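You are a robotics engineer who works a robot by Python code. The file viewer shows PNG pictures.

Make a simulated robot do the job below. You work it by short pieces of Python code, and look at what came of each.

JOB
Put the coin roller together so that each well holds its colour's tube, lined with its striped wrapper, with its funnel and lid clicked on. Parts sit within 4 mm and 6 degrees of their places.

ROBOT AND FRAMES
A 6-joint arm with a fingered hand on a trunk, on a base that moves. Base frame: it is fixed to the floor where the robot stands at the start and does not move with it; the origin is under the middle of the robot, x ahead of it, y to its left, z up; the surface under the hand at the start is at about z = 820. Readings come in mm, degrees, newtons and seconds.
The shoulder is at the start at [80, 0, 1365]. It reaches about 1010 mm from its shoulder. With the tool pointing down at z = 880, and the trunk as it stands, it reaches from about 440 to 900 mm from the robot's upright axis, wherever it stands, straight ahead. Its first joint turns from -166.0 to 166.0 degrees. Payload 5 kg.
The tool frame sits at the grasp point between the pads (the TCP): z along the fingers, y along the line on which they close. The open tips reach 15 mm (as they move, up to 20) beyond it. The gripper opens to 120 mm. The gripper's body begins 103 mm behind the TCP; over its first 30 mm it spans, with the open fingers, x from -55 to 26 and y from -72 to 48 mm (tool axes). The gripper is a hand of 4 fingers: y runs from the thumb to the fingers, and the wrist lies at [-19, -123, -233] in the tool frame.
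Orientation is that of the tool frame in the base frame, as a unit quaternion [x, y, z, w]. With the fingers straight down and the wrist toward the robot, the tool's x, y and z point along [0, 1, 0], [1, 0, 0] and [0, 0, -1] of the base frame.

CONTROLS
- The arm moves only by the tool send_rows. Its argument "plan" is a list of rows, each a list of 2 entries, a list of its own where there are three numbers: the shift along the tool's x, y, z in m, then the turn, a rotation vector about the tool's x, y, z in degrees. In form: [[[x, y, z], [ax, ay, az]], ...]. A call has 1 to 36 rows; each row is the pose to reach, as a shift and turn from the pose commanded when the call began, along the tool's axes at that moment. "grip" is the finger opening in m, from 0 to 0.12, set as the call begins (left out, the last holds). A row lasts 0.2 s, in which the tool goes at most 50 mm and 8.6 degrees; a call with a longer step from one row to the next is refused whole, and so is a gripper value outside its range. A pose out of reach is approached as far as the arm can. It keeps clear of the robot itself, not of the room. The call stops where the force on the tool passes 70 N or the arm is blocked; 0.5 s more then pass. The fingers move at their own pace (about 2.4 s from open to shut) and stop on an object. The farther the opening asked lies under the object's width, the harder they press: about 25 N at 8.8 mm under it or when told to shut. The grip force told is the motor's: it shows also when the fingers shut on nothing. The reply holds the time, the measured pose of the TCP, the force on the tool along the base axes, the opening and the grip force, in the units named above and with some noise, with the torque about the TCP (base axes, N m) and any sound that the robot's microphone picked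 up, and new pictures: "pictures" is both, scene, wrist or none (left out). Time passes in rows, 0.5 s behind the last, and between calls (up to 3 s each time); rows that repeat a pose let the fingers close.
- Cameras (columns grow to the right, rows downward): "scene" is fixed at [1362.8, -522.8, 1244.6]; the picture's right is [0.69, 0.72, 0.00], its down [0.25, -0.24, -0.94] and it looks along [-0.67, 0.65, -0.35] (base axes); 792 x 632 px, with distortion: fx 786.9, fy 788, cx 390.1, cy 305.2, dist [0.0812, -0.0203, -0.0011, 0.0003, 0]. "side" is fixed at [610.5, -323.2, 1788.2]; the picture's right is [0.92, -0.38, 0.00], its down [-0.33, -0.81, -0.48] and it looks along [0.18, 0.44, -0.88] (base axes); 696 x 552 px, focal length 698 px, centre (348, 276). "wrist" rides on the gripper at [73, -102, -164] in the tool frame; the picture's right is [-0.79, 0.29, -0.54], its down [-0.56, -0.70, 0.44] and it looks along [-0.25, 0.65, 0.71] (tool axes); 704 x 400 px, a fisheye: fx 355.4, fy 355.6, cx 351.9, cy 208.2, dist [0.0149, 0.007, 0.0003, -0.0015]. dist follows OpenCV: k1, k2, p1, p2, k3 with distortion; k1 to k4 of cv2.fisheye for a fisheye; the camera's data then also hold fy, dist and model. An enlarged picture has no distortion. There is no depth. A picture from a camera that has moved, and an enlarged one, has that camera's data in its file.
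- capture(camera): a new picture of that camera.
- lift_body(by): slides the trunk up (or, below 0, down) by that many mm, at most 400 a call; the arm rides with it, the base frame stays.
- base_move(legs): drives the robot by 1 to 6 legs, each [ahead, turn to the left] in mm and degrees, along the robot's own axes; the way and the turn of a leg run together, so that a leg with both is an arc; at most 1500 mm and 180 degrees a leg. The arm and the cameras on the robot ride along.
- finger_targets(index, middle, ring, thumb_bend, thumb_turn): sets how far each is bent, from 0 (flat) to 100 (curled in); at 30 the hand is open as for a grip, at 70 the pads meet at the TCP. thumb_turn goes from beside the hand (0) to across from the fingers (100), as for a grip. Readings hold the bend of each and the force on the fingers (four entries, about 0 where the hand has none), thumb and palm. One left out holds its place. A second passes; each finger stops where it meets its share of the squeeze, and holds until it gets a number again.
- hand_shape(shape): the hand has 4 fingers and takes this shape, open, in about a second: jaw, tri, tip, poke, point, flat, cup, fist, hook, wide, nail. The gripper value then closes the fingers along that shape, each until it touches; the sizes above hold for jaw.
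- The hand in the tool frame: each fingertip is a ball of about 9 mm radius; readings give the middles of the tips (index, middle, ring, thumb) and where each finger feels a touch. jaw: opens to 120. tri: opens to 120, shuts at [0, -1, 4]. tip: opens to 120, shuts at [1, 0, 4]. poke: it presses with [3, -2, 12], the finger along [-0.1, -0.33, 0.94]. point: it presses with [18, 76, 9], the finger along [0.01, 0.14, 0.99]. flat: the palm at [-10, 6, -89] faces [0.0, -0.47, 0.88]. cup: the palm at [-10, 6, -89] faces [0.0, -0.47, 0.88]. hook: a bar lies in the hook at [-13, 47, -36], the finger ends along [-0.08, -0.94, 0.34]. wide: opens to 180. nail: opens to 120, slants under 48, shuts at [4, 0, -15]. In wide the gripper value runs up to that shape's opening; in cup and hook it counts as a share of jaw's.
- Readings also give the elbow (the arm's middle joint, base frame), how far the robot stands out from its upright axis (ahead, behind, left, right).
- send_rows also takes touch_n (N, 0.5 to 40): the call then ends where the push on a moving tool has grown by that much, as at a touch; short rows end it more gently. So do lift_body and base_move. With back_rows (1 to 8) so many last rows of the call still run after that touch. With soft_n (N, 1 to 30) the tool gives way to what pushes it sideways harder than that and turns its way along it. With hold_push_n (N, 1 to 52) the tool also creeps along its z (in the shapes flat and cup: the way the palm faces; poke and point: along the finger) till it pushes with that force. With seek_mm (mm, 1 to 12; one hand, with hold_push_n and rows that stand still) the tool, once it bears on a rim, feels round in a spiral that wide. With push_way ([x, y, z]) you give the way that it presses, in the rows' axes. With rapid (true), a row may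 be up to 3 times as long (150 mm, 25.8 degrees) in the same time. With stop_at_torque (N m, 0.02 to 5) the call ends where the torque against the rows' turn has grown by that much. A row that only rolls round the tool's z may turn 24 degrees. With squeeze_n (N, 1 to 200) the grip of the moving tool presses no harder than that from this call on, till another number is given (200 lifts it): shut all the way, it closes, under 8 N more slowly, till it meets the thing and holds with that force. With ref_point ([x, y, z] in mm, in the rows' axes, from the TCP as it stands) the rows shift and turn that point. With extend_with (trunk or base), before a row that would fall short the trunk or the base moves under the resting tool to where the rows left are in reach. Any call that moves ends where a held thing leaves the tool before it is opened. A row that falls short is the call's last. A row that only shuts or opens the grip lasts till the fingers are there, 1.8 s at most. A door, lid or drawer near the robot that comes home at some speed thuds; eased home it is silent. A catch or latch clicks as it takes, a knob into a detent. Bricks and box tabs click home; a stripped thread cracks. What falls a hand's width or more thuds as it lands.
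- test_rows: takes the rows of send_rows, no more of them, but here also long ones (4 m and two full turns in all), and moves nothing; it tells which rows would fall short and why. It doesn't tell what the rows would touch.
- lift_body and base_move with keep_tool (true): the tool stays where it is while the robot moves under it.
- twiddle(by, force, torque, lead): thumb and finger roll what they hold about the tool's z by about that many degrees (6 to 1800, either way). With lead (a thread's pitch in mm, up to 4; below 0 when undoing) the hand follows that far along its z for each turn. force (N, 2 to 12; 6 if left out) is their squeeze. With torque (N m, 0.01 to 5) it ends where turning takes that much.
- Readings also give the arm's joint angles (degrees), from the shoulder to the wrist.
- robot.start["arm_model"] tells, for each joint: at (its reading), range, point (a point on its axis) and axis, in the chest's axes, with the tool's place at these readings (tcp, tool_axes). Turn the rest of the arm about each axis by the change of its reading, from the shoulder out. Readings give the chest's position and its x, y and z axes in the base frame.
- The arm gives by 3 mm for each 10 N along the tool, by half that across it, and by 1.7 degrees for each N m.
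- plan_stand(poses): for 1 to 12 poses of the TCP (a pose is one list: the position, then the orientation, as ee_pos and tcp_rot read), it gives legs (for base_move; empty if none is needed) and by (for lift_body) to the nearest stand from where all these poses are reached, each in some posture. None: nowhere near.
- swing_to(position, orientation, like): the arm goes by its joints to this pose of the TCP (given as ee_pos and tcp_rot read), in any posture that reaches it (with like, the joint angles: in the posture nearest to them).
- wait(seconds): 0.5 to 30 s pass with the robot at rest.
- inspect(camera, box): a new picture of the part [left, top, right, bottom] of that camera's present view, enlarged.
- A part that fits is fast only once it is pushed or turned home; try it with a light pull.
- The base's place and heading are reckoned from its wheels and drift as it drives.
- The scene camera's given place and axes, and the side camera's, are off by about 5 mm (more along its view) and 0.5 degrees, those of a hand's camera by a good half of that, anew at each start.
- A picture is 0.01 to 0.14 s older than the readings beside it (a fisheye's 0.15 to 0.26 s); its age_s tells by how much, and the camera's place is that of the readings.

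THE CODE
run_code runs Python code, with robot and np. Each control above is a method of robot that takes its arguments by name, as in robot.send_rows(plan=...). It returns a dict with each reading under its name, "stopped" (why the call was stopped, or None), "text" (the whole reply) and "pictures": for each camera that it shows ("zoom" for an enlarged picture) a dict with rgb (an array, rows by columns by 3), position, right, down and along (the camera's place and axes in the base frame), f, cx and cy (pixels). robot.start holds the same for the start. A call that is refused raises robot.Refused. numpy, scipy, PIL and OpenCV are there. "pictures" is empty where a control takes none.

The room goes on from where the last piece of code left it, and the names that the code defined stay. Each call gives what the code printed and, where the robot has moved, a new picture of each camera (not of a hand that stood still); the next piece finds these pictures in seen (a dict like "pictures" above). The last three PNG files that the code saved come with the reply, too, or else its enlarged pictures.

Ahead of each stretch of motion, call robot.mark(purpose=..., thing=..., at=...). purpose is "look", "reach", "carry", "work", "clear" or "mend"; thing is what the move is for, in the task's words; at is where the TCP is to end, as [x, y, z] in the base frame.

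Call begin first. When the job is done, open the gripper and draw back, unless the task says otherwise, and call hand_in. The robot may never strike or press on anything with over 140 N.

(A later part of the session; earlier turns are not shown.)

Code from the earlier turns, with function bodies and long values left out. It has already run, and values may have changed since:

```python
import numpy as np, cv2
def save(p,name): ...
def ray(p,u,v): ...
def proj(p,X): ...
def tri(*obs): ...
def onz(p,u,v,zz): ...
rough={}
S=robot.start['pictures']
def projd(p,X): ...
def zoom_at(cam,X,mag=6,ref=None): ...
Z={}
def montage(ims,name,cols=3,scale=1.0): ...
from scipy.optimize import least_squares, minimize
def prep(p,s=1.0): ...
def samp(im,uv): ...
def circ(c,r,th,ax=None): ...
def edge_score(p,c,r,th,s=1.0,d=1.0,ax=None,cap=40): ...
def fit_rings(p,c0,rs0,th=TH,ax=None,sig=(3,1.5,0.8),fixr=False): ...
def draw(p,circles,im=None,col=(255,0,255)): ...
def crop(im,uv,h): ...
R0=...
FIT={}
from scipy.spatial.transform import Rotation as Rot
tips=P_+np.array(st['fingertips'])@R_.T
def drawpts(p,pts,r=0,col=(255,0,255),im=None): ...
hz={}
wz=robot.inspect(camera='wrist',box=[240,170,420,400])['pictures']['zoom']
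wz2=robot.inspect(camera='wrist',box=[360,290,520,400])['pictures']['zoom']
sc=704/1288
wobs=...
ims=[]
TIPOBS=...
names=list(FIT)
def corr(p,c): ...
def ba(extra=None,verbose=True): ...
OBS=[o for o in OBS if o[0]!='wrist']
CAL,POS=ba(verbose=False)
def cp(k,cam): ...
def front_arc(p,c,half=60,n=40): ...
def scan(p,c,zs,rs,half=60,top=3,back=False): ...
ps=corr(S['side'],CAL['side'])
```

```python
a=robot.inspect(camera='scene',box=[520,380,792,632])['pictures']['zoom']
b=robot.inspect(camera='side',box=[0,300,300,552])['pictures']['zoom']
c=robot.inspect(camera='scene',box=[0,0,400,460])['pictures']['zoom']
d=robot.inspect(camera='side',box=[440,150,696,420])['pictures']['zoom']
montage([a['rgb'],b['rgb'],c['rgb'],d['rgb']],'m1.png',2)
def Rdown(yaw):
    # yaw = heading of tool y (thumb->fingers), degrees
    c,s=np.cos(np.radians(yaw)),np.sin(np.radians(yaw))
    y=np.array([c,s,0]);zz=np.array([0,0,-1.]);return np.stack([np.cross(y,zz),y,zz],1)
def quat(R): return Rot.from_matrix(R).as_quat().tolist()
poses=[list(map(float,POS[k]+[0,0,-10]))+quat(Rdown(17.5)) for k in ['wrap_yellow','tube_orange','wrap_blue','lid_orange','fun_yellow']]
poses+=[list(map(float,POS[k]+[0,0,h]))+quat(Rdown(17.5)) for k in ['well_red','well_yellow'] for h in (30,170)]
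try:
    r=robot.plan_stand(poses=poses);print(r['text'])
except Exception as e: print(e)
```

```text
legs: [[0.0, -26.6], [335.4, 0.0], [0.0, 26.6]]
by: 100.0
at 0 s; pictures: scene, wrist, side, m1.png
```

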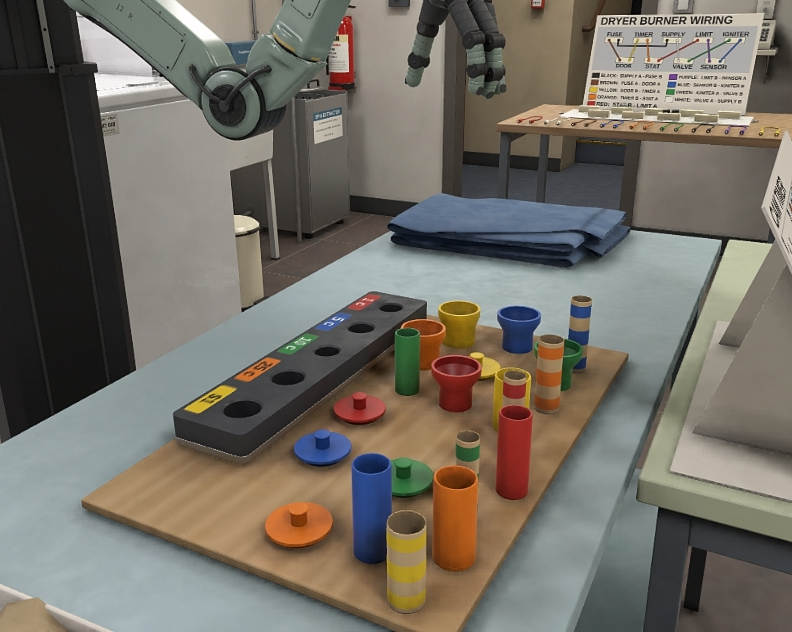

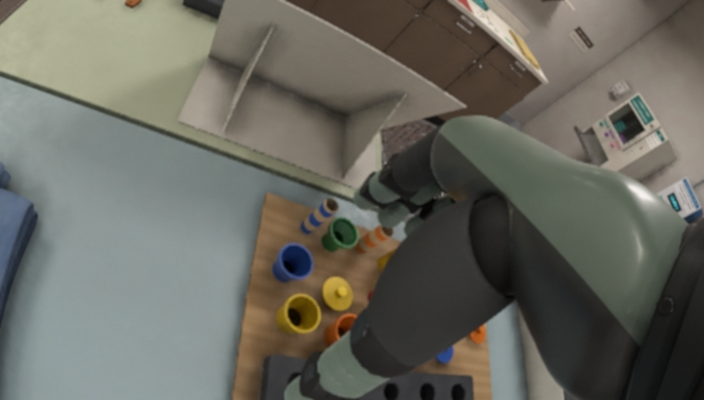

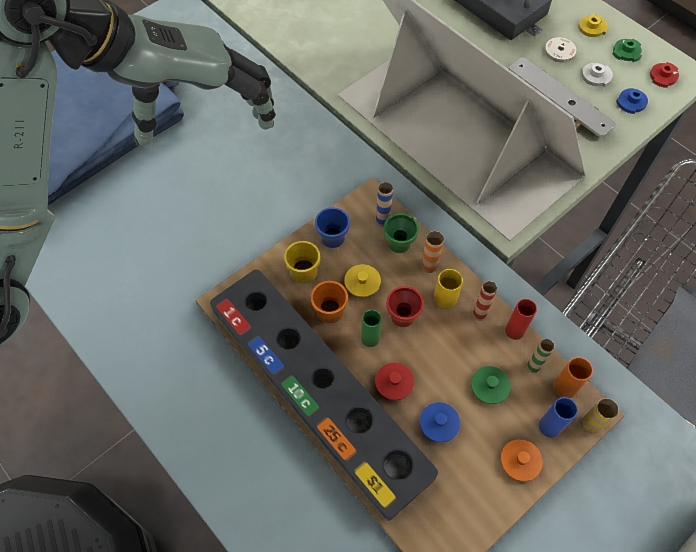

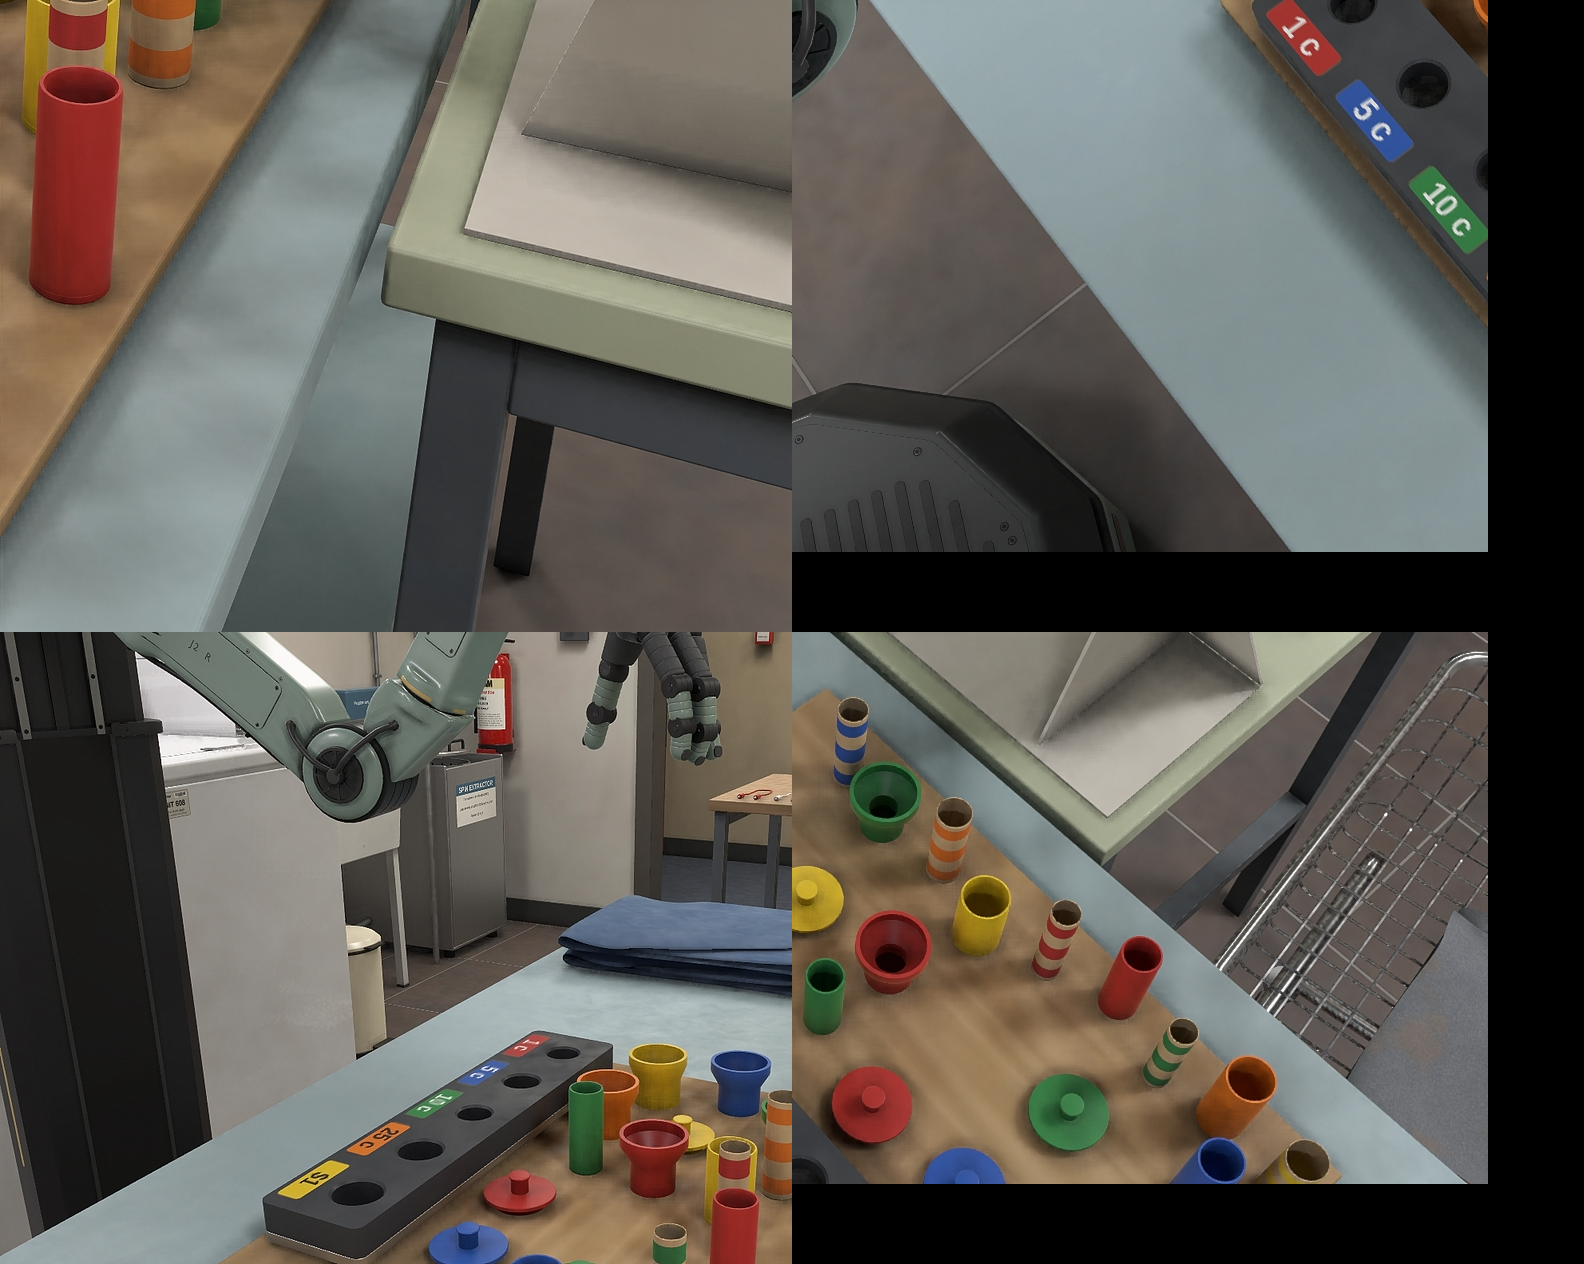

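```python
AM=robot.start['arm_model']
JI=[0,1,3,4,5,6]
q0=np.array(AM['at'])[JI];JP=np.array(AM['point'])[JI];JA=np.array(AM['axis'])[JI];JA/=np.linalg.norm(JA,axis=1)[:,None];JR=np.array(AM['range'])[JI]
T0=np.array(AM['tcp']);RT0=np.array(AM['tool_axes']).T
def fk(q):
    R=np.eye(3);t=np.zeros(3);pts=[]
    for i in range(6):
        pts.append(R@JP[i]+t)
        Ri=Rot.from_rotvec(JA[i]*np.radians(q[i]-q0[i])).as_matrix()
        t=R@(JP[i]-Ri@JP[i])+t;R=R@Ri
    return R@T0+t,R@RT0,np.array(pts)
def ik(P,R,stand,qi=None):
    bx,by,h,zc=stand;Rz=Rot.from_euler('z',h,degrees=True).as_matrix();o=np.array([bx,by,zc])
    Pc=Rz.T@(np.array(P)-o);Rc=Rz.T@R
    def f(q):
        p,r,_=fk(q);return np.r_[p-Pc,200*Rot.from_matrix(r@Rc.T).as_rotvec()]
    if qi is None:
        qi=np.array([-np.degrees(np.arctan2(Pc[1],Pc[0]-80)),35,80,0,-80,0.])
    s=least_squares(f,np.clip(qi,JR[:,0]+.01,JR[:,1]-.01),bounds=(JR[:,0],JR[:,1]))
    pts=fk(s.x)[2]@Rz.T+o
    return s.x,np.linalg.norm(s.fun),pts
eu=np.array([np.cos(np.radians(17.5)),np.sin(np.radians(17.5)),0]);ev=np.array([-eu[1],eu[0],0])
for k in POS: print(k,round(POS[k]@eu),round(POS[k]@ev),round(POS[k][2]))
for (u,v,h,zc) in [(85,-250,10,1365),(85,-200,5,1365),(85,-250,10,1320)]:
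    b=u*eu+v*ev;stand=(b[0],b[1],h,zc);print('stand',np.round(stand))
    for k,dz in [('wrap_yellow',-10),('tube_orange',-10),('tube_red',-10),('wrap_blue',-10),('lid_orange',0),('well_red',40),('well_red',170),('well_green',170),('well_yellow',30),('well_yellow',170)]:
        out=[]
        for yaw in (-42,-12,17.5,47,77):
            q,e,pts=ik(POS[k]+[0,0,dz],Rdown(yaw),stand)
            out.append('%s e%3d w%4d z%4d'%('ok' if e<1 else 'NO',q[2],q[4],pts[2][2]))
        print('  %-12s'%k,dz,' | '.join(out))
pc=corr(a,CAL['scene'])
print([onz(pc,385,225,zz).round(0).tolist()+[round(onz(pc,385,225,zz)@eu),round(onz(pc,385,225,zz)@ev)] for zz in (150,250,350)])
X=onz(corr(S['scene'],CAL['scene']),716,241,820);print(X@eu,X@ev)
pb=corr(robot.inspect(camera='side',box=[0,300,300,552])['pictures']['zoom'],CAL['side'])
for zz in (50,150,250): print(zz,[onz(pb,u,v,zz)[:2].round(0).tolist() for u,v in [(55,383),(200,400),(315,492),(338,530)]])
```

```text
tube_green 777 -199 906
tube_yellow 909 -222 894
tube_red 949 -328 914
tube_blue 880 -459 916
tube_orange 940 -435 908
wrap_blue 929 -56 924
wrap_orange 929 -166 916
wrap_red 929 -275 921
wrap_green 929 -385 913
wrap_yellow 929 -494 902
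fun_yellow 773 -47 881
fun_blue 846 -29 881
fun_orange 761 -126 881
fun_red 839 -203 881
fun_green 920 -105 881
lid_yellow 829 -121 857
lid_red 758 -273 857
lid_blue 766 -357 857
lid_green 858 -365 857
lid_orange 814 -466 857
well_red 678 -56 868
well_blue 678 -134 868
well_green 678 -211 868
well_orange 678 -289 868
well_yellow 678 -367 868
stand [ 156. -213.   10. 1365.]
  wrap_yellow  -10 ok e 32 w -65 z1171 | ok e 46 w -59 z1127 | ok e 38 w -57 z1151 | NO e 11 w -55 z1234 | NO e 11 w -66 z1239
  tube_orange  -10 ok e 32 w -67 z1174 | ok e 49 w -62 z1123 | ok e 44 w -60 z1136 | NO e 11 w -55 z1237 | NO e 11 w -66 z1241
  tube_red     -10 ok e 29 w -71 z1186 | ok e 51 w -66 z1119 | ok e 52 w -62 z1118 | ok e 32 w -62 z1176 | NO e 11 w -65 z1243
  wrap_blue    -10 NO e 11 w -73 z1247 | ok e 40 w -71 z1157 | ok e 53 w -65 z1119 | ok e 48 w -63 z1134 | NO e 11 w -58 z1246
  lid_orange   0 ok e 74 w -80 z1036 | ok e 80 w -71 z1021 | ok e 76 w -72 z1031 | ok e 62 w -79 z1066 | ok e 33 w -85 z1149
  well_red     40 ok e 92 w-114 z1014 | ok e104 w-100 z 989 | ok e111 w -90 z 978 | ok e110 w -88 z 978 | ok e103 w -95 z 992
  well_red     170 NO e106 w-114 z1024 | NO e113 w-114 z1022 | ok e120 w-110 z1013 | ok e119 w-108 z1014 | ok e111 w-112 z1029
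  well_green   170 NO e118 w-114 z1003 | NO e125 w-114 z1002 | ok e127 w-111 z 999 | ok e123 w-113 z1007 | NO e113 w-114 z1019
  well_yellow  30 ok e110 w -99 z 977 | ok e115 w -89 z 968 | ok e114 w -88 z 970 | ok e106 w -96 z 983 | ok e 93 w-108 z1007
  well_yellow  170 NO e120 w-114 z1007 | ok e125 w-112 z1002 | ok e124 w-111 z1005 | ok e116 w-114 z1020 | NO e106 w-114 z1029
stand [ 141. -165.    5. 1365.]
  wrap_yellow  -10 ok e 19 w -57 z1211 | ok e 38 w -55 z1151 | ok e 23 w -51 z1199 | NO e 11 w -54 z1235 | NO e 11 w -65 z1241
  tube_orange  -10 ok e 24 w -62 z1197 | ok e 43 w -59 z1139 | ok e 36 w -56 z1162 | NO e 11 w -55 z1237 | NO e 11 w -65 z1242
  tube_red     -10 ok e 28 w -69 z1189 | ok e 49 w -64 z1125 | ok e 48 w -61 z1129 | ok e 18 w -57 z1220 | NO e 11 w -65 z1243
  wrap_blue    -10 NO e 11 w -73 z1246 | ok e 47 w -72 z1136 | ok e 57 w -66 z1108 | ok e 50 w -65 z1127 | NO e 11 w -61 z1246
  lid_orange   0 ok e 71 w -77 z1043 | ok e 76 w -69 z1030 | ok e 71 w -71 z1044 | ok e 55 w -78 z1087 | NO e 11 w -77 z1216
  well_red     40 ok e 97 w-113 z1004 | ok e108 w -99 z 982 | ok e114 w -90 z 973 | ok e112 w -89 z 976 | ok e104 w -97 z 990
  well_red     170 NO e110 w-114 z1016 | NO e117 w-114 z1014 | ok e123 w-110 z1007 | ok e121 w-109 z1010 | ok e112 w-114 z1027
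  well_green   170 NO e119 w-114 z1002 | ok e125 w-114 z1002 | ok e127 w-111 z 999 | ok e121 w-113 z1009 | NO e112 w-114 z1020
  well_yellow  30 ok e109 w -97 z 978 | ok e114 w -88 z 971 | ok e111 w -88 z 974 | ok e102 w -97 z 990 | ok e 89 w-109 z1017
  well_yellow  170 NO e119 w-114 z1012 | ok e124 w-110 z1005 | ok e121 w-110 z1010 | ok e112 w-114 z1028 | NO e102 w-114 z1038
stand [ 156. -213.   10. 1320.]
  wrap_yellow  -10 ok e 41 w -72 z1120 | ok e 53 w -66 z1085 | ok e 46 w -65 z1105 | NO e 11 w -60 z1213 | NO e 11 w -70 z1217
  tube_orange  -10 ok e 41 w -75 z1124 | ok e 55 w -69 z1083 | ok e 51 w -67 z1094 | ok e 21 w -64 z1185 | NO e 11 w -70 z1219
  tube_red     -10 ok e 39 w -79 z1134 | ok e 57 w -72 z1080 | ok e 57 w -69 z1079 | ok e 41 w -70 z1127 | NO e 11 w -69 z1221
  wrap_blue    -10 NO e 11 w -77 z1225 | ok e 47 w -77 z1114 | ok e 58 w -71 z1081 | ok e 54 w -70 z1094 | ok e 26 w -69 z1180
  lid_orange   0 ok e 79 w -86 z 997 | ok e 85 w -78 z 983 | ok e 81 w -78 z 992 | ok e 68 w -85 z1026 | ok e 44 w -92 z1096
  well_red     40 NO e 97 w-114 z 971 | ok e108 w-106 z 953 | ok e115 w -97 z 941 | ok e114 w -95 z 942 | ok e106 w-101 z 957
  well_red     170 NO e108 w-114 z 988 | NO e116 w-114 z 985 | NO e122 w-114 z 984 | ok e121 w-114 z 989 | NO e113 w-114 z 999
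  well_green   170 NO e121 w-114 z 966 | NO e128 w-114 z 964 | NO e130 w-114 z 966 | NO e125 w-114 z 973 | NO e116 w-114 z 983
  well_yellow  30 ok e114 w-105 z 940 | ok e119 w -96 z 930 | ok e118 w -96 z 932 | ok e110 w-102 z 946 | ok e 97 w-113 z 972
  well_yellow  170 NO e123 w-114 z 969 | NO e128 w-114 z 969 | NO e126 w-114 z 974 | NO e118 w-114 z 983 | NO e109 w-114 z 993
[[568.0, 1092.0, 150.0, 870, 871], [640.0, 945.0, 250.0, 895, 708], [713.0, 797.0, 350.0, 920, 546]]
1000.8624664672055 637.2802154138814
50 [[34.0, 341.0], [179.0, 260.0], [272.0, 115.0], [285.0, 68.0]]
150 [[67.0, 302.0], [204.0, 226.0], [292.0, 90.0], [304.0, 45.0]]
250 [[101.0, 264.0], [229.0, 192.0], [311.0, 65.0], [323.0, 23.0]]
at 0 s; pictures: 073_zoom.png
```

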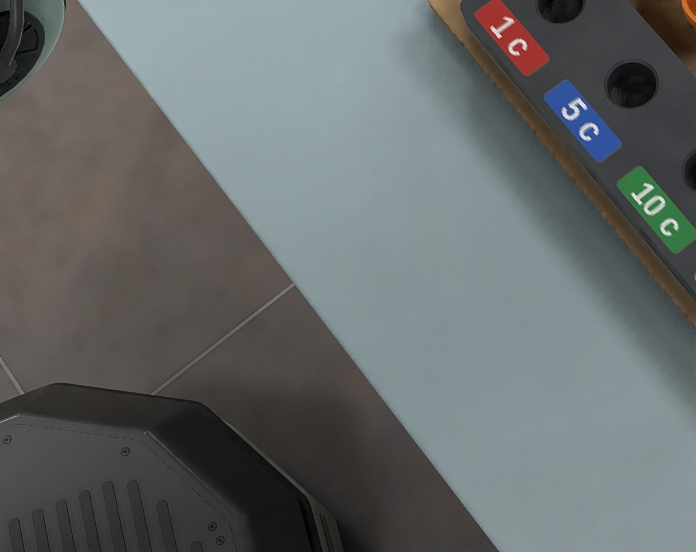

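```python
robot.mark(purpose='reach',thing='coin tubes on the board',at=[762,146,1147])
r=robot.base_move(legs=[[0,-56.4],[270,0],[0,66.4]],touch_n=15)
print(r['text'])
if not r['stopped']:
    r=robot.hand_shape(shape='tri');print(r['text'])
```

```text
clock: 23.1
ee_pos: [765.0, 130.5, 1146.5]
tcp_rot: [0.65, 0.76, 0.0, -0.001]
ft_force: [0.0, 0.2, -0.1]
torque: [-0.03, 0.02, 0.01]
grip_width: 119.4
grip_force: 0.0
shape: jaw
bend: [30.0, 30.0, 30.0, 30.0, 97.0]
finger forces: [0.0, 0.1, 0.0, 0.0, 0.1, 0.1]
fingertips: [[8.1, 68.0, 4.2], [-13.9, 69.2, 4.4], [-36.1, 68.5, -0.6], [0.4, -68.9, 2.4]]
joint angles: [-27.4, 45.3, 0.0, 104.4, -17.8, -114.8, 14.8]
elbow: [478.3, -29.4, 1106.2]
trunk travel left (down, up): [-644.0, 196.0]
robot x, y, heading: [147.5, -229.0, 8.9]
stands out: [758.0, 296.0, 351.0, 338.0]
chest position: [145.9, -229.3, 1365.3]
chest axes: [[0.9879, 0.1549, 0.0], [-0.1549, 0.9879, -0.0002], [0.0, 0.0002, 1.0]]
clock: 24.0
ee_pos: [766.5, 130.7, 1147.3]
tcp_rot: [0.65, 0.76, 0.0, -0.001]
ft_force: [-0.3, -0.6, -0.6]
torque: [0.01, -0.03, 0.0]
grip_width: 118.3
grip_force: 0.0
shape: tri
bend: [31.0, 30.0, 92.0, 30.0, 97.0]
finger forces: [0.0, 0.0, 0.0, 0.1, 0.0, 0.1]
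fingertips: [[10.8, 68.1, 3.8], [-11.0, 68.3, 4.5], [-32.6, -9.1, -60.0], [-0.1, -70.0, 1.7]]
joint angles: [-27.4, 45.3, 0.0, 104.4, -17.8, -114.8, 14.8]
elbow: [478.3, -29.4, 1106.2]
trunk travel left (down, up): [-644.0, 196.0]
robot x, y, heading: [147.5, -229.0, 8.9]
stands out: [758.0, 296.0, 351.0, 338.0]
chest position: [145.9, -229.4, 1365.3]
chest axes: [[0.988, 0.1542, 0.0], [-0.1542, 0.988, -0.0001], [0.0, 0.0001, 1.0]]
at 24 s; pictures: scene, wrist, side
```

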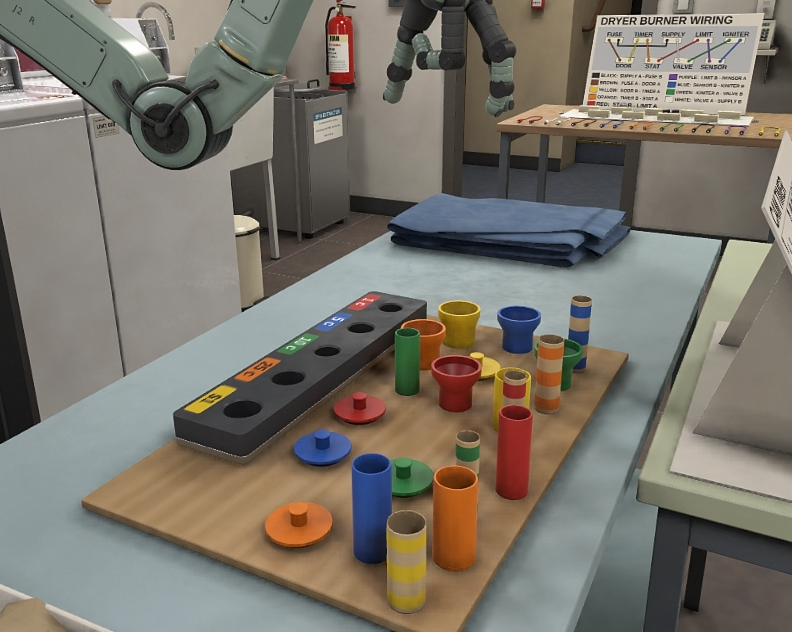

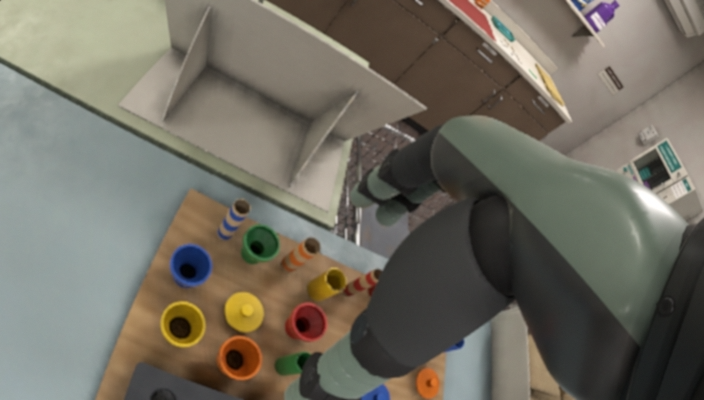

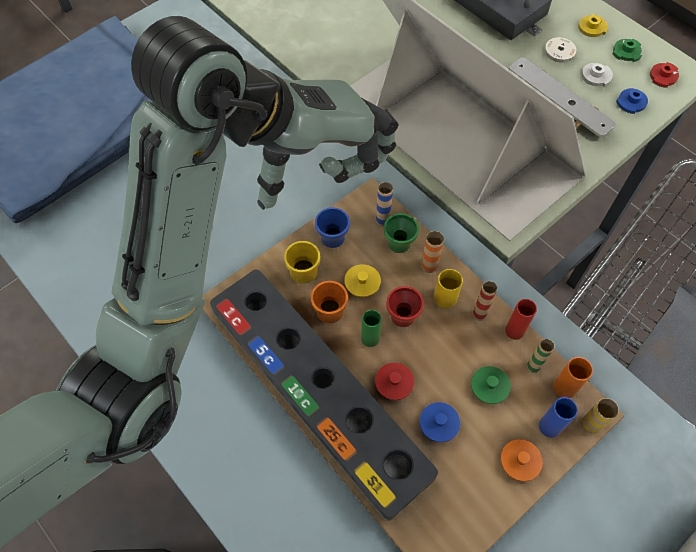

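```python
rs=[robot.capture(camera='wrist') for i in range(6)]
print(rs[0].keys())
for x in rs: print(x.get('ee_pos'),x.get('tcp_rot'),x['pictures']['wrist']['position'],x['pictures']['wrist']['along'])
cur=r
R1=Rot.from_quat(cur['tcp_rot']).as_matrix();P1=np.array(cur['ee_pos'])
tips1=P1+np.array(cur['fingertips'])@R1.T
W1=rs[-1]['pictures']['wrist']
hz1={}
hz1['sc_th']=corr(zoom_at('scene',tips1[3]+[0,0,15],8),CAL['scene']); hz1['sc_f']=corr(zoom_at('scene',tips1[1]+[0,0,15],8),CAL['scene'])
hz1['si_th']=corr(zoom_at('side',tips1[3],8),CAL['side']); hz1['si_f']=corr(zoom_at('side',tips1[1],8),CAL['side'])
montage([drawpts(hz1[k],tips1,9) for k in hz1],'m1.png',2)
WZ1={};ims=[]
for k in ['wrap_blue','wrap_orange','fun_green','fun_blue','fun_yellow','fun_orange','fun_red','tube_yellow','lid_yellow','lid_orange']:
    p=zoom_at('wrist',POS[k],6,ref={'wrist':W1});WZ1[k]=p
    q=corr(p,CAL['wrist'])
    ims.append(crop(draw(q,[(POS[k],rr) for rr in R0[k]]),proj(q,POS[k]),160))
montage(ims,'m2.png',5)
```

```text
dict_keys(['stopped', 'text', 'taken', 'pictures'])
None None [ 653.7  186.6 1311.1] [ 0.6832 -0.1483 -0.715 ]
None None [ 653.7  186.6 1311.1] [ 0.6832 -0.1483 -0.715 ]
None None [ 653.7  186.6 1311.1] [ 0.6832 -0.1483 -0.715 ]
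None None [ 653.7  186.6 1311.1] [ 0.6832 -0.1483 -0.715 ]
None None [ 653.7  186.6 1311.1] [ 0.6832 -0.1483 -0.715 ]
None None [ 653.7  186.6 1311.1] [ 0.6832 -0.1483 -0.715 ]
at 24 s; pictures: m1.png, m2.png
```

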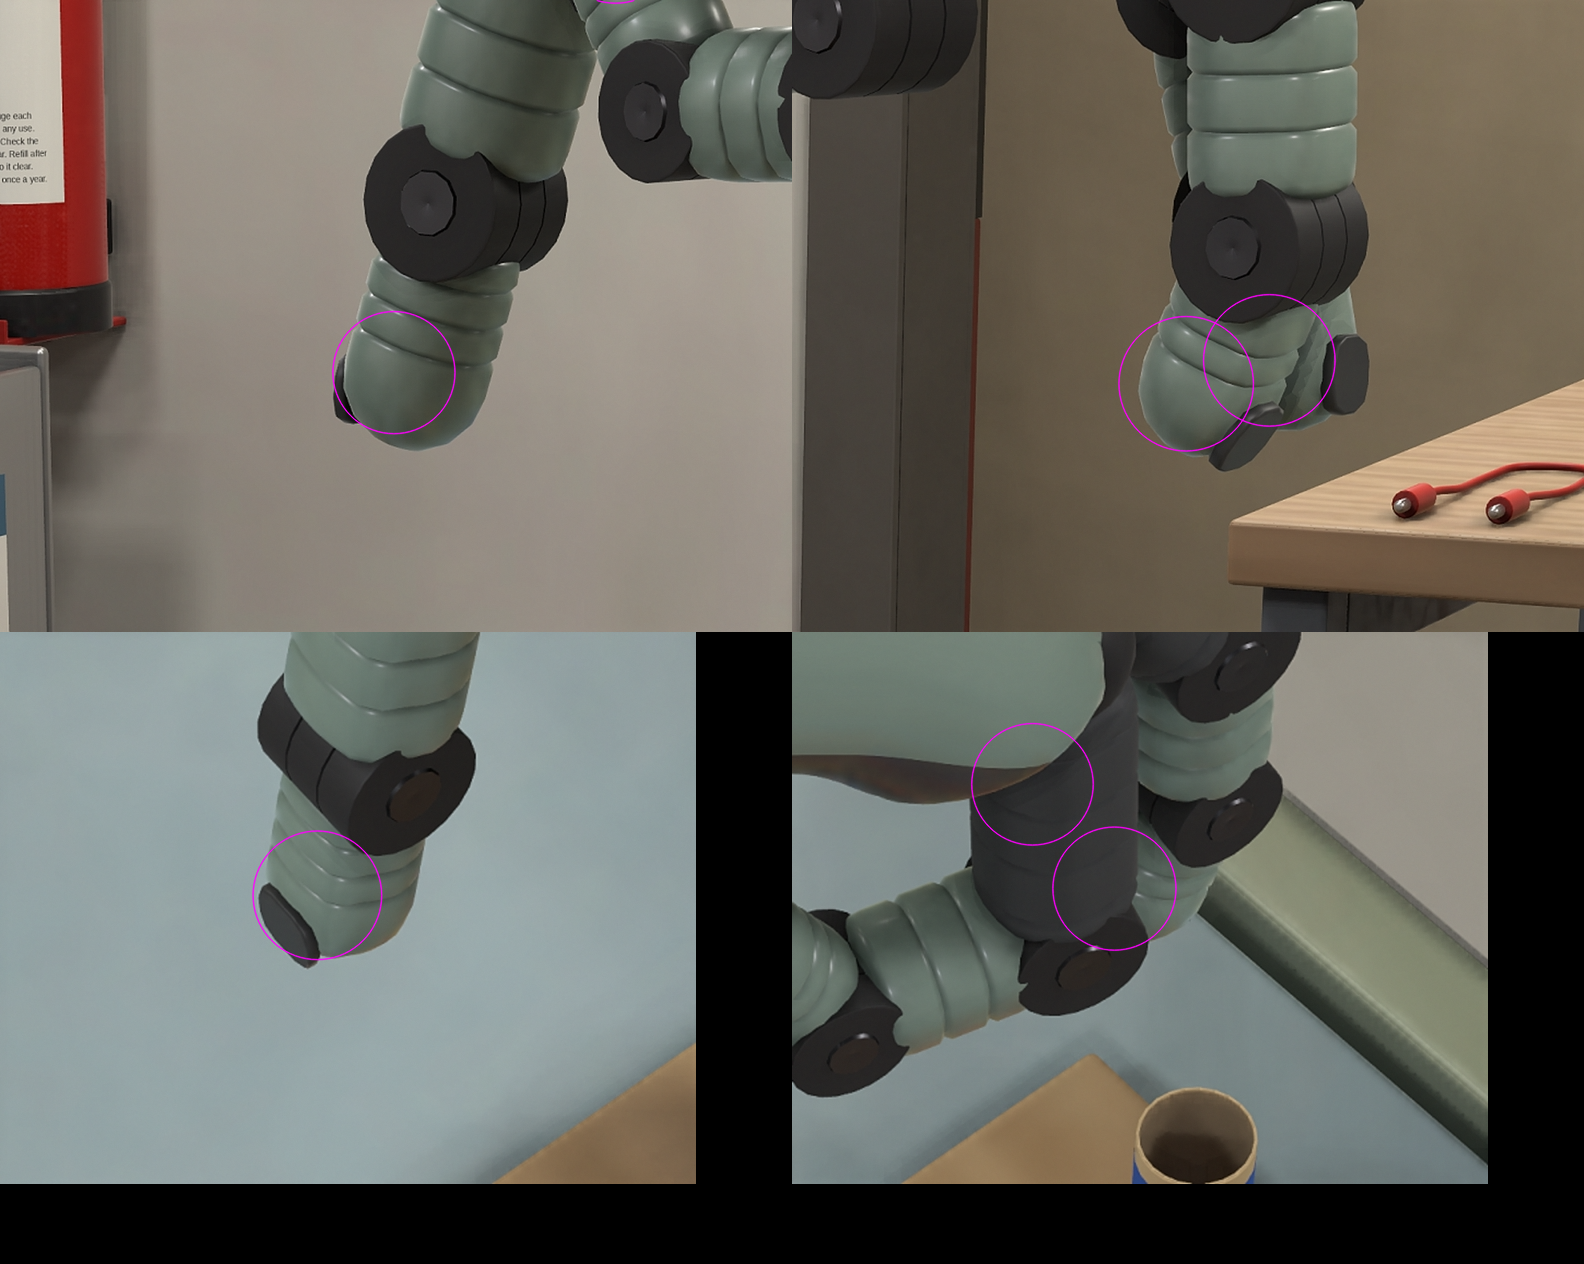

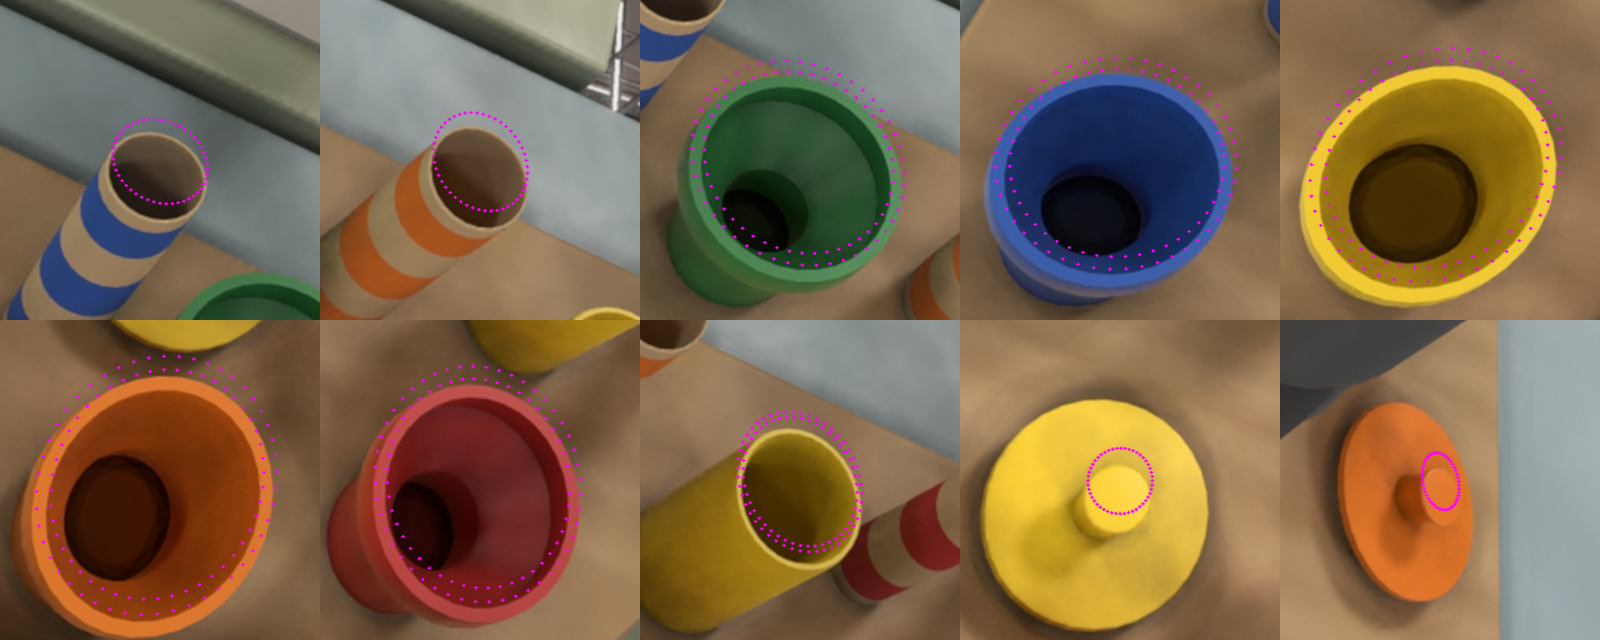

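```python
OBS1=[];ims=[]
for k,p in WZ1.items():
    q=corr(p,CAL['wrist']);u,v=proj(q,POS[k]);c=onz(q,u-3,v+16,POS[k][2])
    c1,_,s=fit_rings(q,c,R0[k],sig=(3,1.5),fixr=True)
    c1,r1,s=fit_rings(q,c1,R0[k],sig=(1.2,))
    u,v=proj(q,c1);print(k,(c1-POS[k]).round(1),r1.round(2))
    OBS1.append(('wrist',p,k,u,v,0.5e-3))
    ims.append(crop(draw(q,[(c1,rr) for rr in r1]),(u,v),160))
montage(ims,'m2.png',5)
def raw(q,cam):
    p=dict(q)
    for a in('position','right','down','along'):p[a]=S[cam][a]
    return p
TIP1=[('scene',raw(hz1['sc_th'],'scene'),tips1[3],416,384,1.3e-3),('scene',raw(hz1['sc_f'],'scene'),tips1[1],415,387,1.3e-3),('side',raw(hz1['si_th'],'side'),tips1[3],340,257,1.5e-3)]
PIV=np.array([147.5,-229,0])
def planar(t):
    Rz=Rot.from_euler('z',t[2],degrees=True).as_matrix();return Rz,PIV-Rz@PIV+[t[0],t[1],0]
def movecam(q,t):
    Rz,o=planar(t);q=dict(q);q['position']=Rz@q['position']+o
    for a in('right','down','along'):q[a]=Rz@q[a]
    return q
XOBS=[]  # further direct ties: (name, point in robot frame, sigma xyz)
def ba2(verbose=True):
    def unpack(x):
        C={'scene':x[:6],'side':x[6:12],'wrist':x[12:18],'T':x[18:21]}
        return C,{k:x[21+3*i:24+3*i] for i,k in enumerate(names)}
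    def res(x):
        C,P=unpack(x);r=[];Rz,o=planar(C['T'])
        for cam,s in(('scene',1),('side',1),('wrist',.55)):
            r+=list(C[cam][:3]/(np.array([4,4,7])*s));r+=list(C[cam][3:]/(0.4*s))
        r+=list(C['T']/[6,6,.7])
        for cam,p,k,u,v,s in OBS+TIPOBS:
            X=P[k] if isinstance(k,str) else Rz@k+o
            r+=list((proj(movecam(corr(p,C[cam]),C['T']),X)-[u,v])/p['f']/s)
        for cam,p,k,u,v,s in OBS1+TIP1:
            X=P[k] if isinstance(k,str) else k
            q=corr(p,C[cam]);q=q if cam=='wrist' else movecam(q,C['T'])
            r+=list((proj(q,X)-[u,v])/p['f']/s)
        for g,s in(('fun',.05),('lid',.1),('wel',.05)):
            zz=np.array([P[k][2] for k in names if k.startswith(g)]);r+=list((zz-zz.mean())/s)
        for k,X,s in XOBS: r+=list((P[k]-X)/s)
        return np.array(r)
    x0=np.r_[np.zeros(21),np.concatenate([rough[k] for k in names])]
    s=least_squares(res,x0);C,P=unpack(s.x);cov=np.linalg.inv(s.jac.T@s.jac)
    if verbose:
        print('cost',2*s.cost,len(s.fun)-len(s.x))
        for c in C:print(c,C[c].round(2))
        for i,k in enumerate(names):print(k,P[k].round(1),np.sqrt(np.diag(cov)[21+3*i:24+3*i]).round(1))
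        n=21+2*len(OBS+TIPOBS);print('new',s.fun[n:n+2*len(OBS1+TIP1)].round(1))
    return C,P
CAL,POS=ba2()
def cc(p,cam):
    q=corr(p,CAL[cam]);return q if cam=='wrist' else movecam(q,CAL['T'])
```

```text
wrap_blue [-3.9 -2.   0. ] [10.62]
wrap_orange [-3.8 -1.9  0. ] [12.19]
fun_green [-3.9 -2.   0. ] [23.73 26.81]
fun_blue [-3.9 -2.   0. ] [23.78 26.9 ]
fun_yellow [-4.  -2.1  0. ] [23.78 26.92]
fun_orange [-4. -2.  0.] [23.75 26.85]
fun_red [-4. -2.  0.] [23.73 26.85]
tube_yellow [-4.  -2.1  0. ] [16.25 17.76]
lid_yellow [-4.  -2.1  0. ] [7.93]
lid_orange [-4.3 -1.4  0. ] [7.97]
cost 16.854587944568777 90
scene [ 0.29 -2.85 -2.84 -0.61 -0.08  0.35]
side [ 0.53  1.18  3.68 -0.01  0.23  0.24]
wrist [ 0.17 -1.42  1.59  0.03  0.22 -0.1 ]
T [-4.2  -1.18 -0.05]
tube_green [797.7  42.  906. ] [0.7 0.8 1.1]
tube_yellow [930.1  59.4 894. ] [0.9 0.9 1.1]
tube_red [1000.5  -29.5  913.9] [1.2 1.1 1.1]
tube_blue [ 974.  -175.4  915.9] [1.2 1.5 1.1]
tube_orange [1023.9 -134.   907.9] [1.3 1.4 1.1]
wrap_blue [899.6 224.3 923.9] [0.9 0.9 1. ]
wrap_orange [932.4 119.7 915.9] [0.9 0.9 1.1]
wrap_red [965.1  15.1 921.8] [1. 1. 1.]
wrap_green [997.8 -89.5 913.9] [1.2 1.3 1.1]
wrap_yellow [1030.6 -194.1  901.9] [1.4 1.6 1.1]
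fun_yellow [748.  186.1 881. ] [0.7 0.8 1.2]
fun_blue [812.7 225.3 881. ] [0.8 0.9 1.2]
fun_orange [759.9 107.  881.1] [0.7 0.8 1.2]
fun_red [857.4  56.5 881.1] [0.8 0.8 1.2]
fun_green [905.9 174.3 881. ] [0.9 0.9 1.2]
lid_yellow [823.8 131.9 857.5] [0.8 0.8 1.3]
lid_red [801.9 -34.3 857.5] [0.8 1.  1.3]
lid_blue [ 834.7 -112.2  857.5] [0.9 1.2 1.3]
lid_green [924.9 -91.9 857.5] [1.  1.2 1.3]
lid_orange [ 912.6 -201.5  857.5] [1.1 1.5 1.3]
well_red [660.3 149.1 868.1] [0.8 0.9 1.2]
well_blue [683.5  75.  868.1] [0.8 0.8 1.2]
well_green [7.067e+02 8.000e-01 8.681e+02] [0.8 0.9 1.2]
well_orange [729.9 -73.4 868.1] [0.8 1.1 1.2]
well_yellow [ 753.2 -147.6  868.1] [0.9 1.3 1.2]
new [ 0.2  0.   0.   0.4 -0.1 -0.1 -0.1  0.  -0.2 -0.3  0.1  0.1 -0.1 -0.1
 -0.3 -0.4 -0.  -0.2  0.5  0.1  0.2 -0.9  0.9  0.1 -0.1 -1.1]
at 24 s; pictures: m2.png
```

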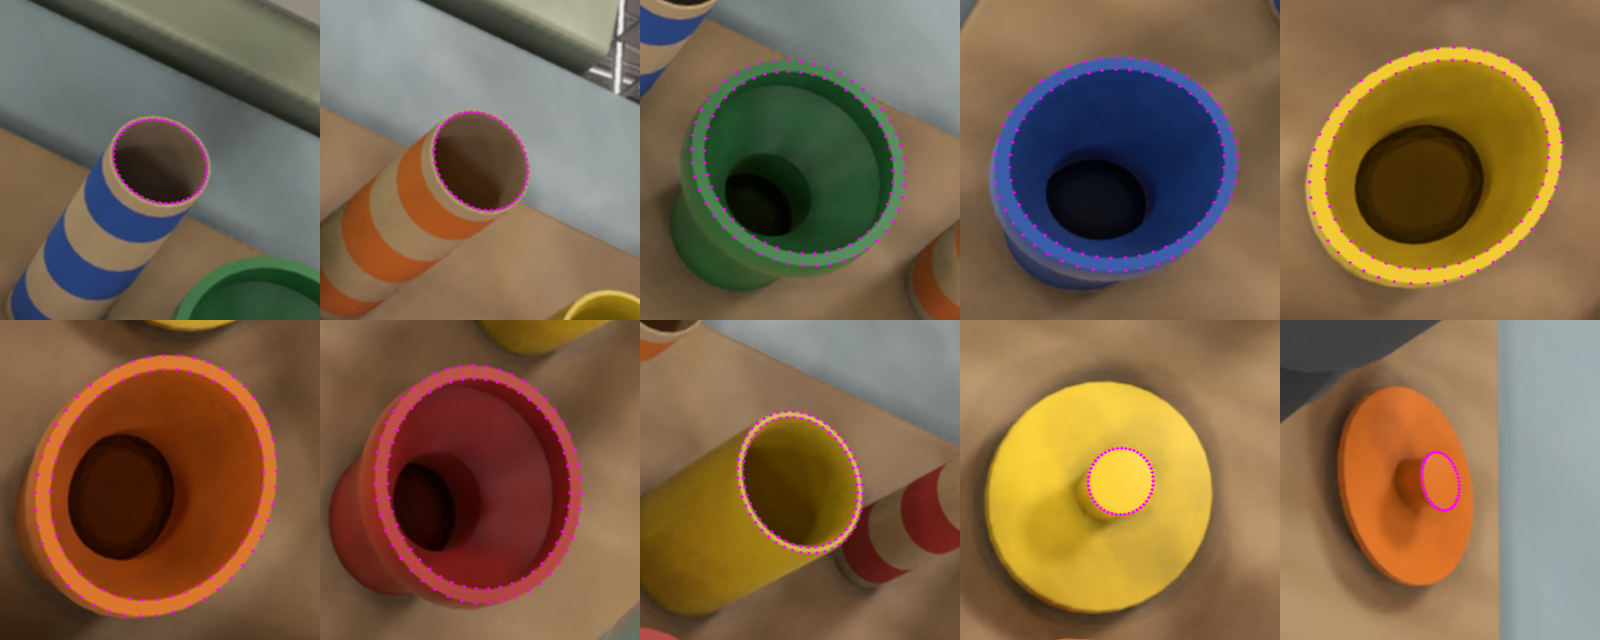

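```python
COL=['red','blue','green','orange','yellow']
RT={'red':14.0,'blue':15.1,'green':13.4,'orange':16.6,'yellow':17.7}
RW={c:RT[c]-3.8 for c in COL}
ZB=834.0
LEN={k:POS[k][2]-ZB for k in POS if not k.startswith('well')}
STAND=(145.9,-229.4,8.87,1365.3)
def radius(k):
    t,c=k.split('_');return {'tube':RT[c],'wrap':RW[c],'fun':27,'lid':8}[t]
WORLD={k:[POS[k].copy(),radius(k)] for k in LEN}   # top centre, radius
def hand_spheres(P,yaw,W,tz=7):
    R=Rdown(yaw);h=W/2+9;L=[]
    for x,sg in((11,1),(-11,1),(0,-1)):
        for dz,dy,rr in((0,0,10.5),(-12,5,11),(-25,10,13),(-40,14,12),(-55,17,13)):
            L.append((R@[x,sg*(h+dy),tz+dz]+P,rr))
    for y in(5,20,35,50):L.append((R@[-33,y,-43]+P,12))
    return L
def clearance(P,yaw,W,skip=(),world=None):
    best=(99,None)
    for k,(T,rr) in (world or WORLD).items():
        if k in skip:continue
        for c,r in hand_spheres(P,yaw,W):
            d=np.hypot(max(np.hypot(*(c-T)[:2])-rr,0),max(c[2]-T[2],0))-r
            if d<best[0]:best=(round(float(d),1),k)
    return best
order=['tube_green','tube_orange','tube_blue','tube_red','wrap_green','wrap_red','tube_yellow','wrap_yellow','wrap_orange','wrap_blue','fun_orange','fun_yellow','fun_blue','fun_red','fun_green']
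gone=[]
for k in order:
    gone.append(k);W=2*radius(k)+12;P=POS[k]+[0,0,-4]
    print(k,[(yaw,clearance(P,yaw,W,gone)[0],int(ik(P+[0,0,0],Rdown(yaw),STAND)[0][2])) for yaw in(-30,-15,0,17,30,45)])

class M: pass
M.P=np.array(cur['ee_pos'],float);M.R=Rot.from_quat(cur['tcp_rot']).as_matrix();M.last=cur
M.P=(M.P+np.array([765.0,130.5,1146.5]))/2
def yaw_of(R): return np.degrees(np.arctan2(R[1,1],R[0,1]))
def to_rows(poses):
    return [[(M.R.T@(np.array(p)-M.P)/1000).tolist(),Rot.from_matrix(M.R.T@R).as_rotvec(degrees=True).tolist()] for p,R in poses]
def path(wps,blend=30,acc=14,vend=3):
    # wps: (pos, R or None, vmax mm/row)
    pts=[M.P.copy()]+[np.array(w[0],float) for w in wps];Rs=[M.R]
    for w in wps:Rs.append(Rs[-1] if w[1] is None else w[1])
    n=len(wps);L=[np.linalg.norm(pts[i+1]-pts[i]) for i in range(n)]
    dense=[];par=[]
    bl=[0]+[min(blend if np.isscalar(blend) else blend[i-1],L[i-1]*.5 if i>1 else L[i-1]*.9,L[i]*.5 if i<n-1 else L[i]*.9) for i in range(1,n)]+[0]
    for i in range(n):
        d=(pts[i+1]-pts[i])/max(L[i],1e-9)
        for s in np.linspace(bl[i],L[i]-bl[i+1],60):dense.append(pts[i]+d*s);par.append(i+s/max(L[i],1e-9))
        if i<n-1:
            d2=(pts[i+2]-pts[i+1])/L[i+1];b=bl[i+1];a_,c_=pts[i+1]-d*b,pts[i+1]+d2*b
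            for t in np.linspace(0,1,30)[1:-1]:
                dense.append((1-t)**2*a_+2*t*(1-t)*pts[i+1]+t*t*c_);par.append((i+1-b/L[i])*(1-t)+(i+1+b/L[i+1])*t)
    dense=np.array(dense);par=np.array(par)
    from scipy.spatial.transform import Slerp
    sl=Slerp(np.arange(n+1),Rot.from_matrix(np.array(Rs)));RR=sl(np.clip(par,0,n))
    ds=np.linalg.norm(np.diff(dense,axis=0),axis=1)+1e-6;da=np.degrees((RR[:-1].inv()*RR[1:]).magnitude())
    ds=np.maximum(ds,da*6.0)
    vm=np.array([wps[min(int(p),n-1)][2] for p in par],float);vm[0]=min(vm[0],6);vm[-1]=min(vm[-1],vend)
    for i in range(1,len(vm)):vm[i]=min(vm[i],np.sqrt(vm[i-1]**2+2*acc*ds[i-1]))
    for i in range(len(vm)-2,-1,-1):vm[i]=min(vm[i],np.sqrt(vm[i+1]**2+2*acc*ds[i]))
    t=np.r_[0,np.cumsum(ds/((vm[1:]+vm[:-1])/2))];N=max(1,int(np.ceil(t[-1])))
    ts=np.linspace(0,t[-1],N+1)[1:]
    Ps=np.stack([np.interp(ts,t,dense[:,j]) for j in range(3)],1);Rr=sl(np.clip(np.interp(ts,t,par),0,n)).as_matrix()
    return list(zip(Ps,Rr))
def meas(r): return np.array(r['ee_pos'],float),Rot.from_quat(r['tcp_rot']).as_matrix()
def send(poses,show=True,**kw):
    if 'grip' in kw: kw['grip']=kw['grip']/1000
    r=robot.send_rows(plan=to_rows(poses),**kw);M.last=r
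    Pm,Rm=meas(r)
    free=not r['stopped'] and not any(k in kw for k in('hold_push_n','soft_n','seek_mm'))
    if free: M.P,M.R=np.array(poses[-1][0],float),poses[-1][1]
    else: M.P,M.R=Pm,poses[-1][1]
    if show:
        extra=[l for l in r['text'].split('\n') if l.split(':')[0] not in('clock','ee_pos','tcp_rot','ft_force','torque','grip_width','grip_force','shape','bend','finger forces','fingertips','joint angles','elbow','trunk travel left (down, up)','robot x, y, heading','stands out','chest position','chest axes')]
        print('t',r['clock'],'n',len(poses),'ee',Pm,'err',(Pm-poses[-1][0]).round(1),'rot',Rot.from_matrix(Rm@poses[-1][1].T).as_rotvec(degrees=True).round(1),'F',r['ft_force'],'w',r['grip_width'],'g',r['grip_force'],'ff',r['finger forces'],'stop',r['stopped'],extra)
    return r
def check(poses):
    q=np.array(M.last['joint angles'])[JI];bad=[]
    for i,(p,R) in enumerate(poses):
        q,e,pts=ik(p,R,STAND,q)
        if e>0.5 or q[2]<18 or abs(q[4])>114.9:bad.append((i,round(e,1),q.round().tolist()))
    return bad
ps=path([(POS['tube_green']+[0,0,90],Rdown(17.5),45),(POS['tube_green']+[0,0,30],None,30)])
print(len(ps),check(ps));print(robot.test_rows(plan=to_rows(ps))['text'])
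```

```text
tube_green [(-30, 5.7, 87), (-15, 4.1, 92), (0, 4.1, 96), (17, 5.0, 97), (30, 4.0, 96), (45, 4.3, 92)]
tube_orange [(-30, 5.1, 38), (-15, 15.2, 45), (0, 14.7, 46), (17, 3.9, 42), (30, -1.6, 32), (45, -2.6, 11)]
tube_blue [(-30, 4.1, 63), (-15, 6.2, 67), (0, 3.5, 67), (17, 5.7, 64), (30, 10.6, 58), (45, 18.1, 48)]
tube_red [(-30, 3.2, 36), (-15, 12.2, 46), (0, 22.1, 50), (17, 33.0, 48), (30, 30.1, 43), (45, 21.2, 29)]
wrap_green [(-30, 51.2, 47), (-15, 51.3, 54), (0, 50.2, 56), (17, 51.1, 53), (30, 53.1, 48), (45, 56.6, 35)]
wrap_red [(-30, 13.1, 47), (-15, 16.8, 55), (0, 21.8, 59), (17, 28.3, 59), (30, 31.2, 56), (45, 24.8, 48)]
tube_yellow [(-30, 10.9, 48), (-15, 5.2, 57), (0, 2.7, 61), (17, 4.5, 62), (30, 8.9, 60), (45, 4.3, 54)]
wrap_yellow [(-30, 83.1, 38), (-15, 79.2, 43), (0, 77.4, 44), (17, 78.3, 37), (30, 81.0, 20), (45, 85.8, 11)]
wrap_orange [(-30, 17.0, 33), (-15, 20.8, 47), (0, 25.9, 54), (17, 31.4, 56), (30, 26.1, 54), (45, 20.6, 49)]
wrap_blue [(-30, 21.4, 11), (-15, 22.7, 26), (0, 25.5, 41), (17, 30.0, 47), (30, 27.1, 47), (45, 23.9, 43)]
fun_orange [(-30, 21.0, 82), (-15, 17.0, 88), (0, 11.4, 92), (17, 12.3, 95), (30, 11.2, 95), (45, 11.9, 92)]
fun_yellow [(-30, 18.1, 70), (-15, 5.9, 77), (0, -4.7, 83), (17, -9.9, 87), (30, -7.7, 87), (45, -9.9, 86)]
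fun_blue [(-30, 18.2, 42), (-15, 16.7, 55), (0, 20.5, 62), (17, 31.0, 67), (30, 37.8, 68), (45, 45.5, 66)]
fun_red [(-30, 37.7, 69), (-15, 47.8, 76), (0, 58.5, 79), (17, 53.6, 80), (30, 44.5, 79), (45, 37.8, 75)]
fun_green [(-30, 60.8, 11), (-15, 50.4, 36), (0, 41.4, 46), (17, 34.9, 50), (30, 33.8, 49), (45, 37.1, 44)]
9 []
every row is in reach
fingertips at the last pose, as now bent (base frame): [[859.0, 73.0, 932.0], [866.0, 52.0, 931.0], [798.0, 8.0, 996.0], [730.0, 21.0, 934.0]]
at 24 s; pictures: scene, wrist, side
```

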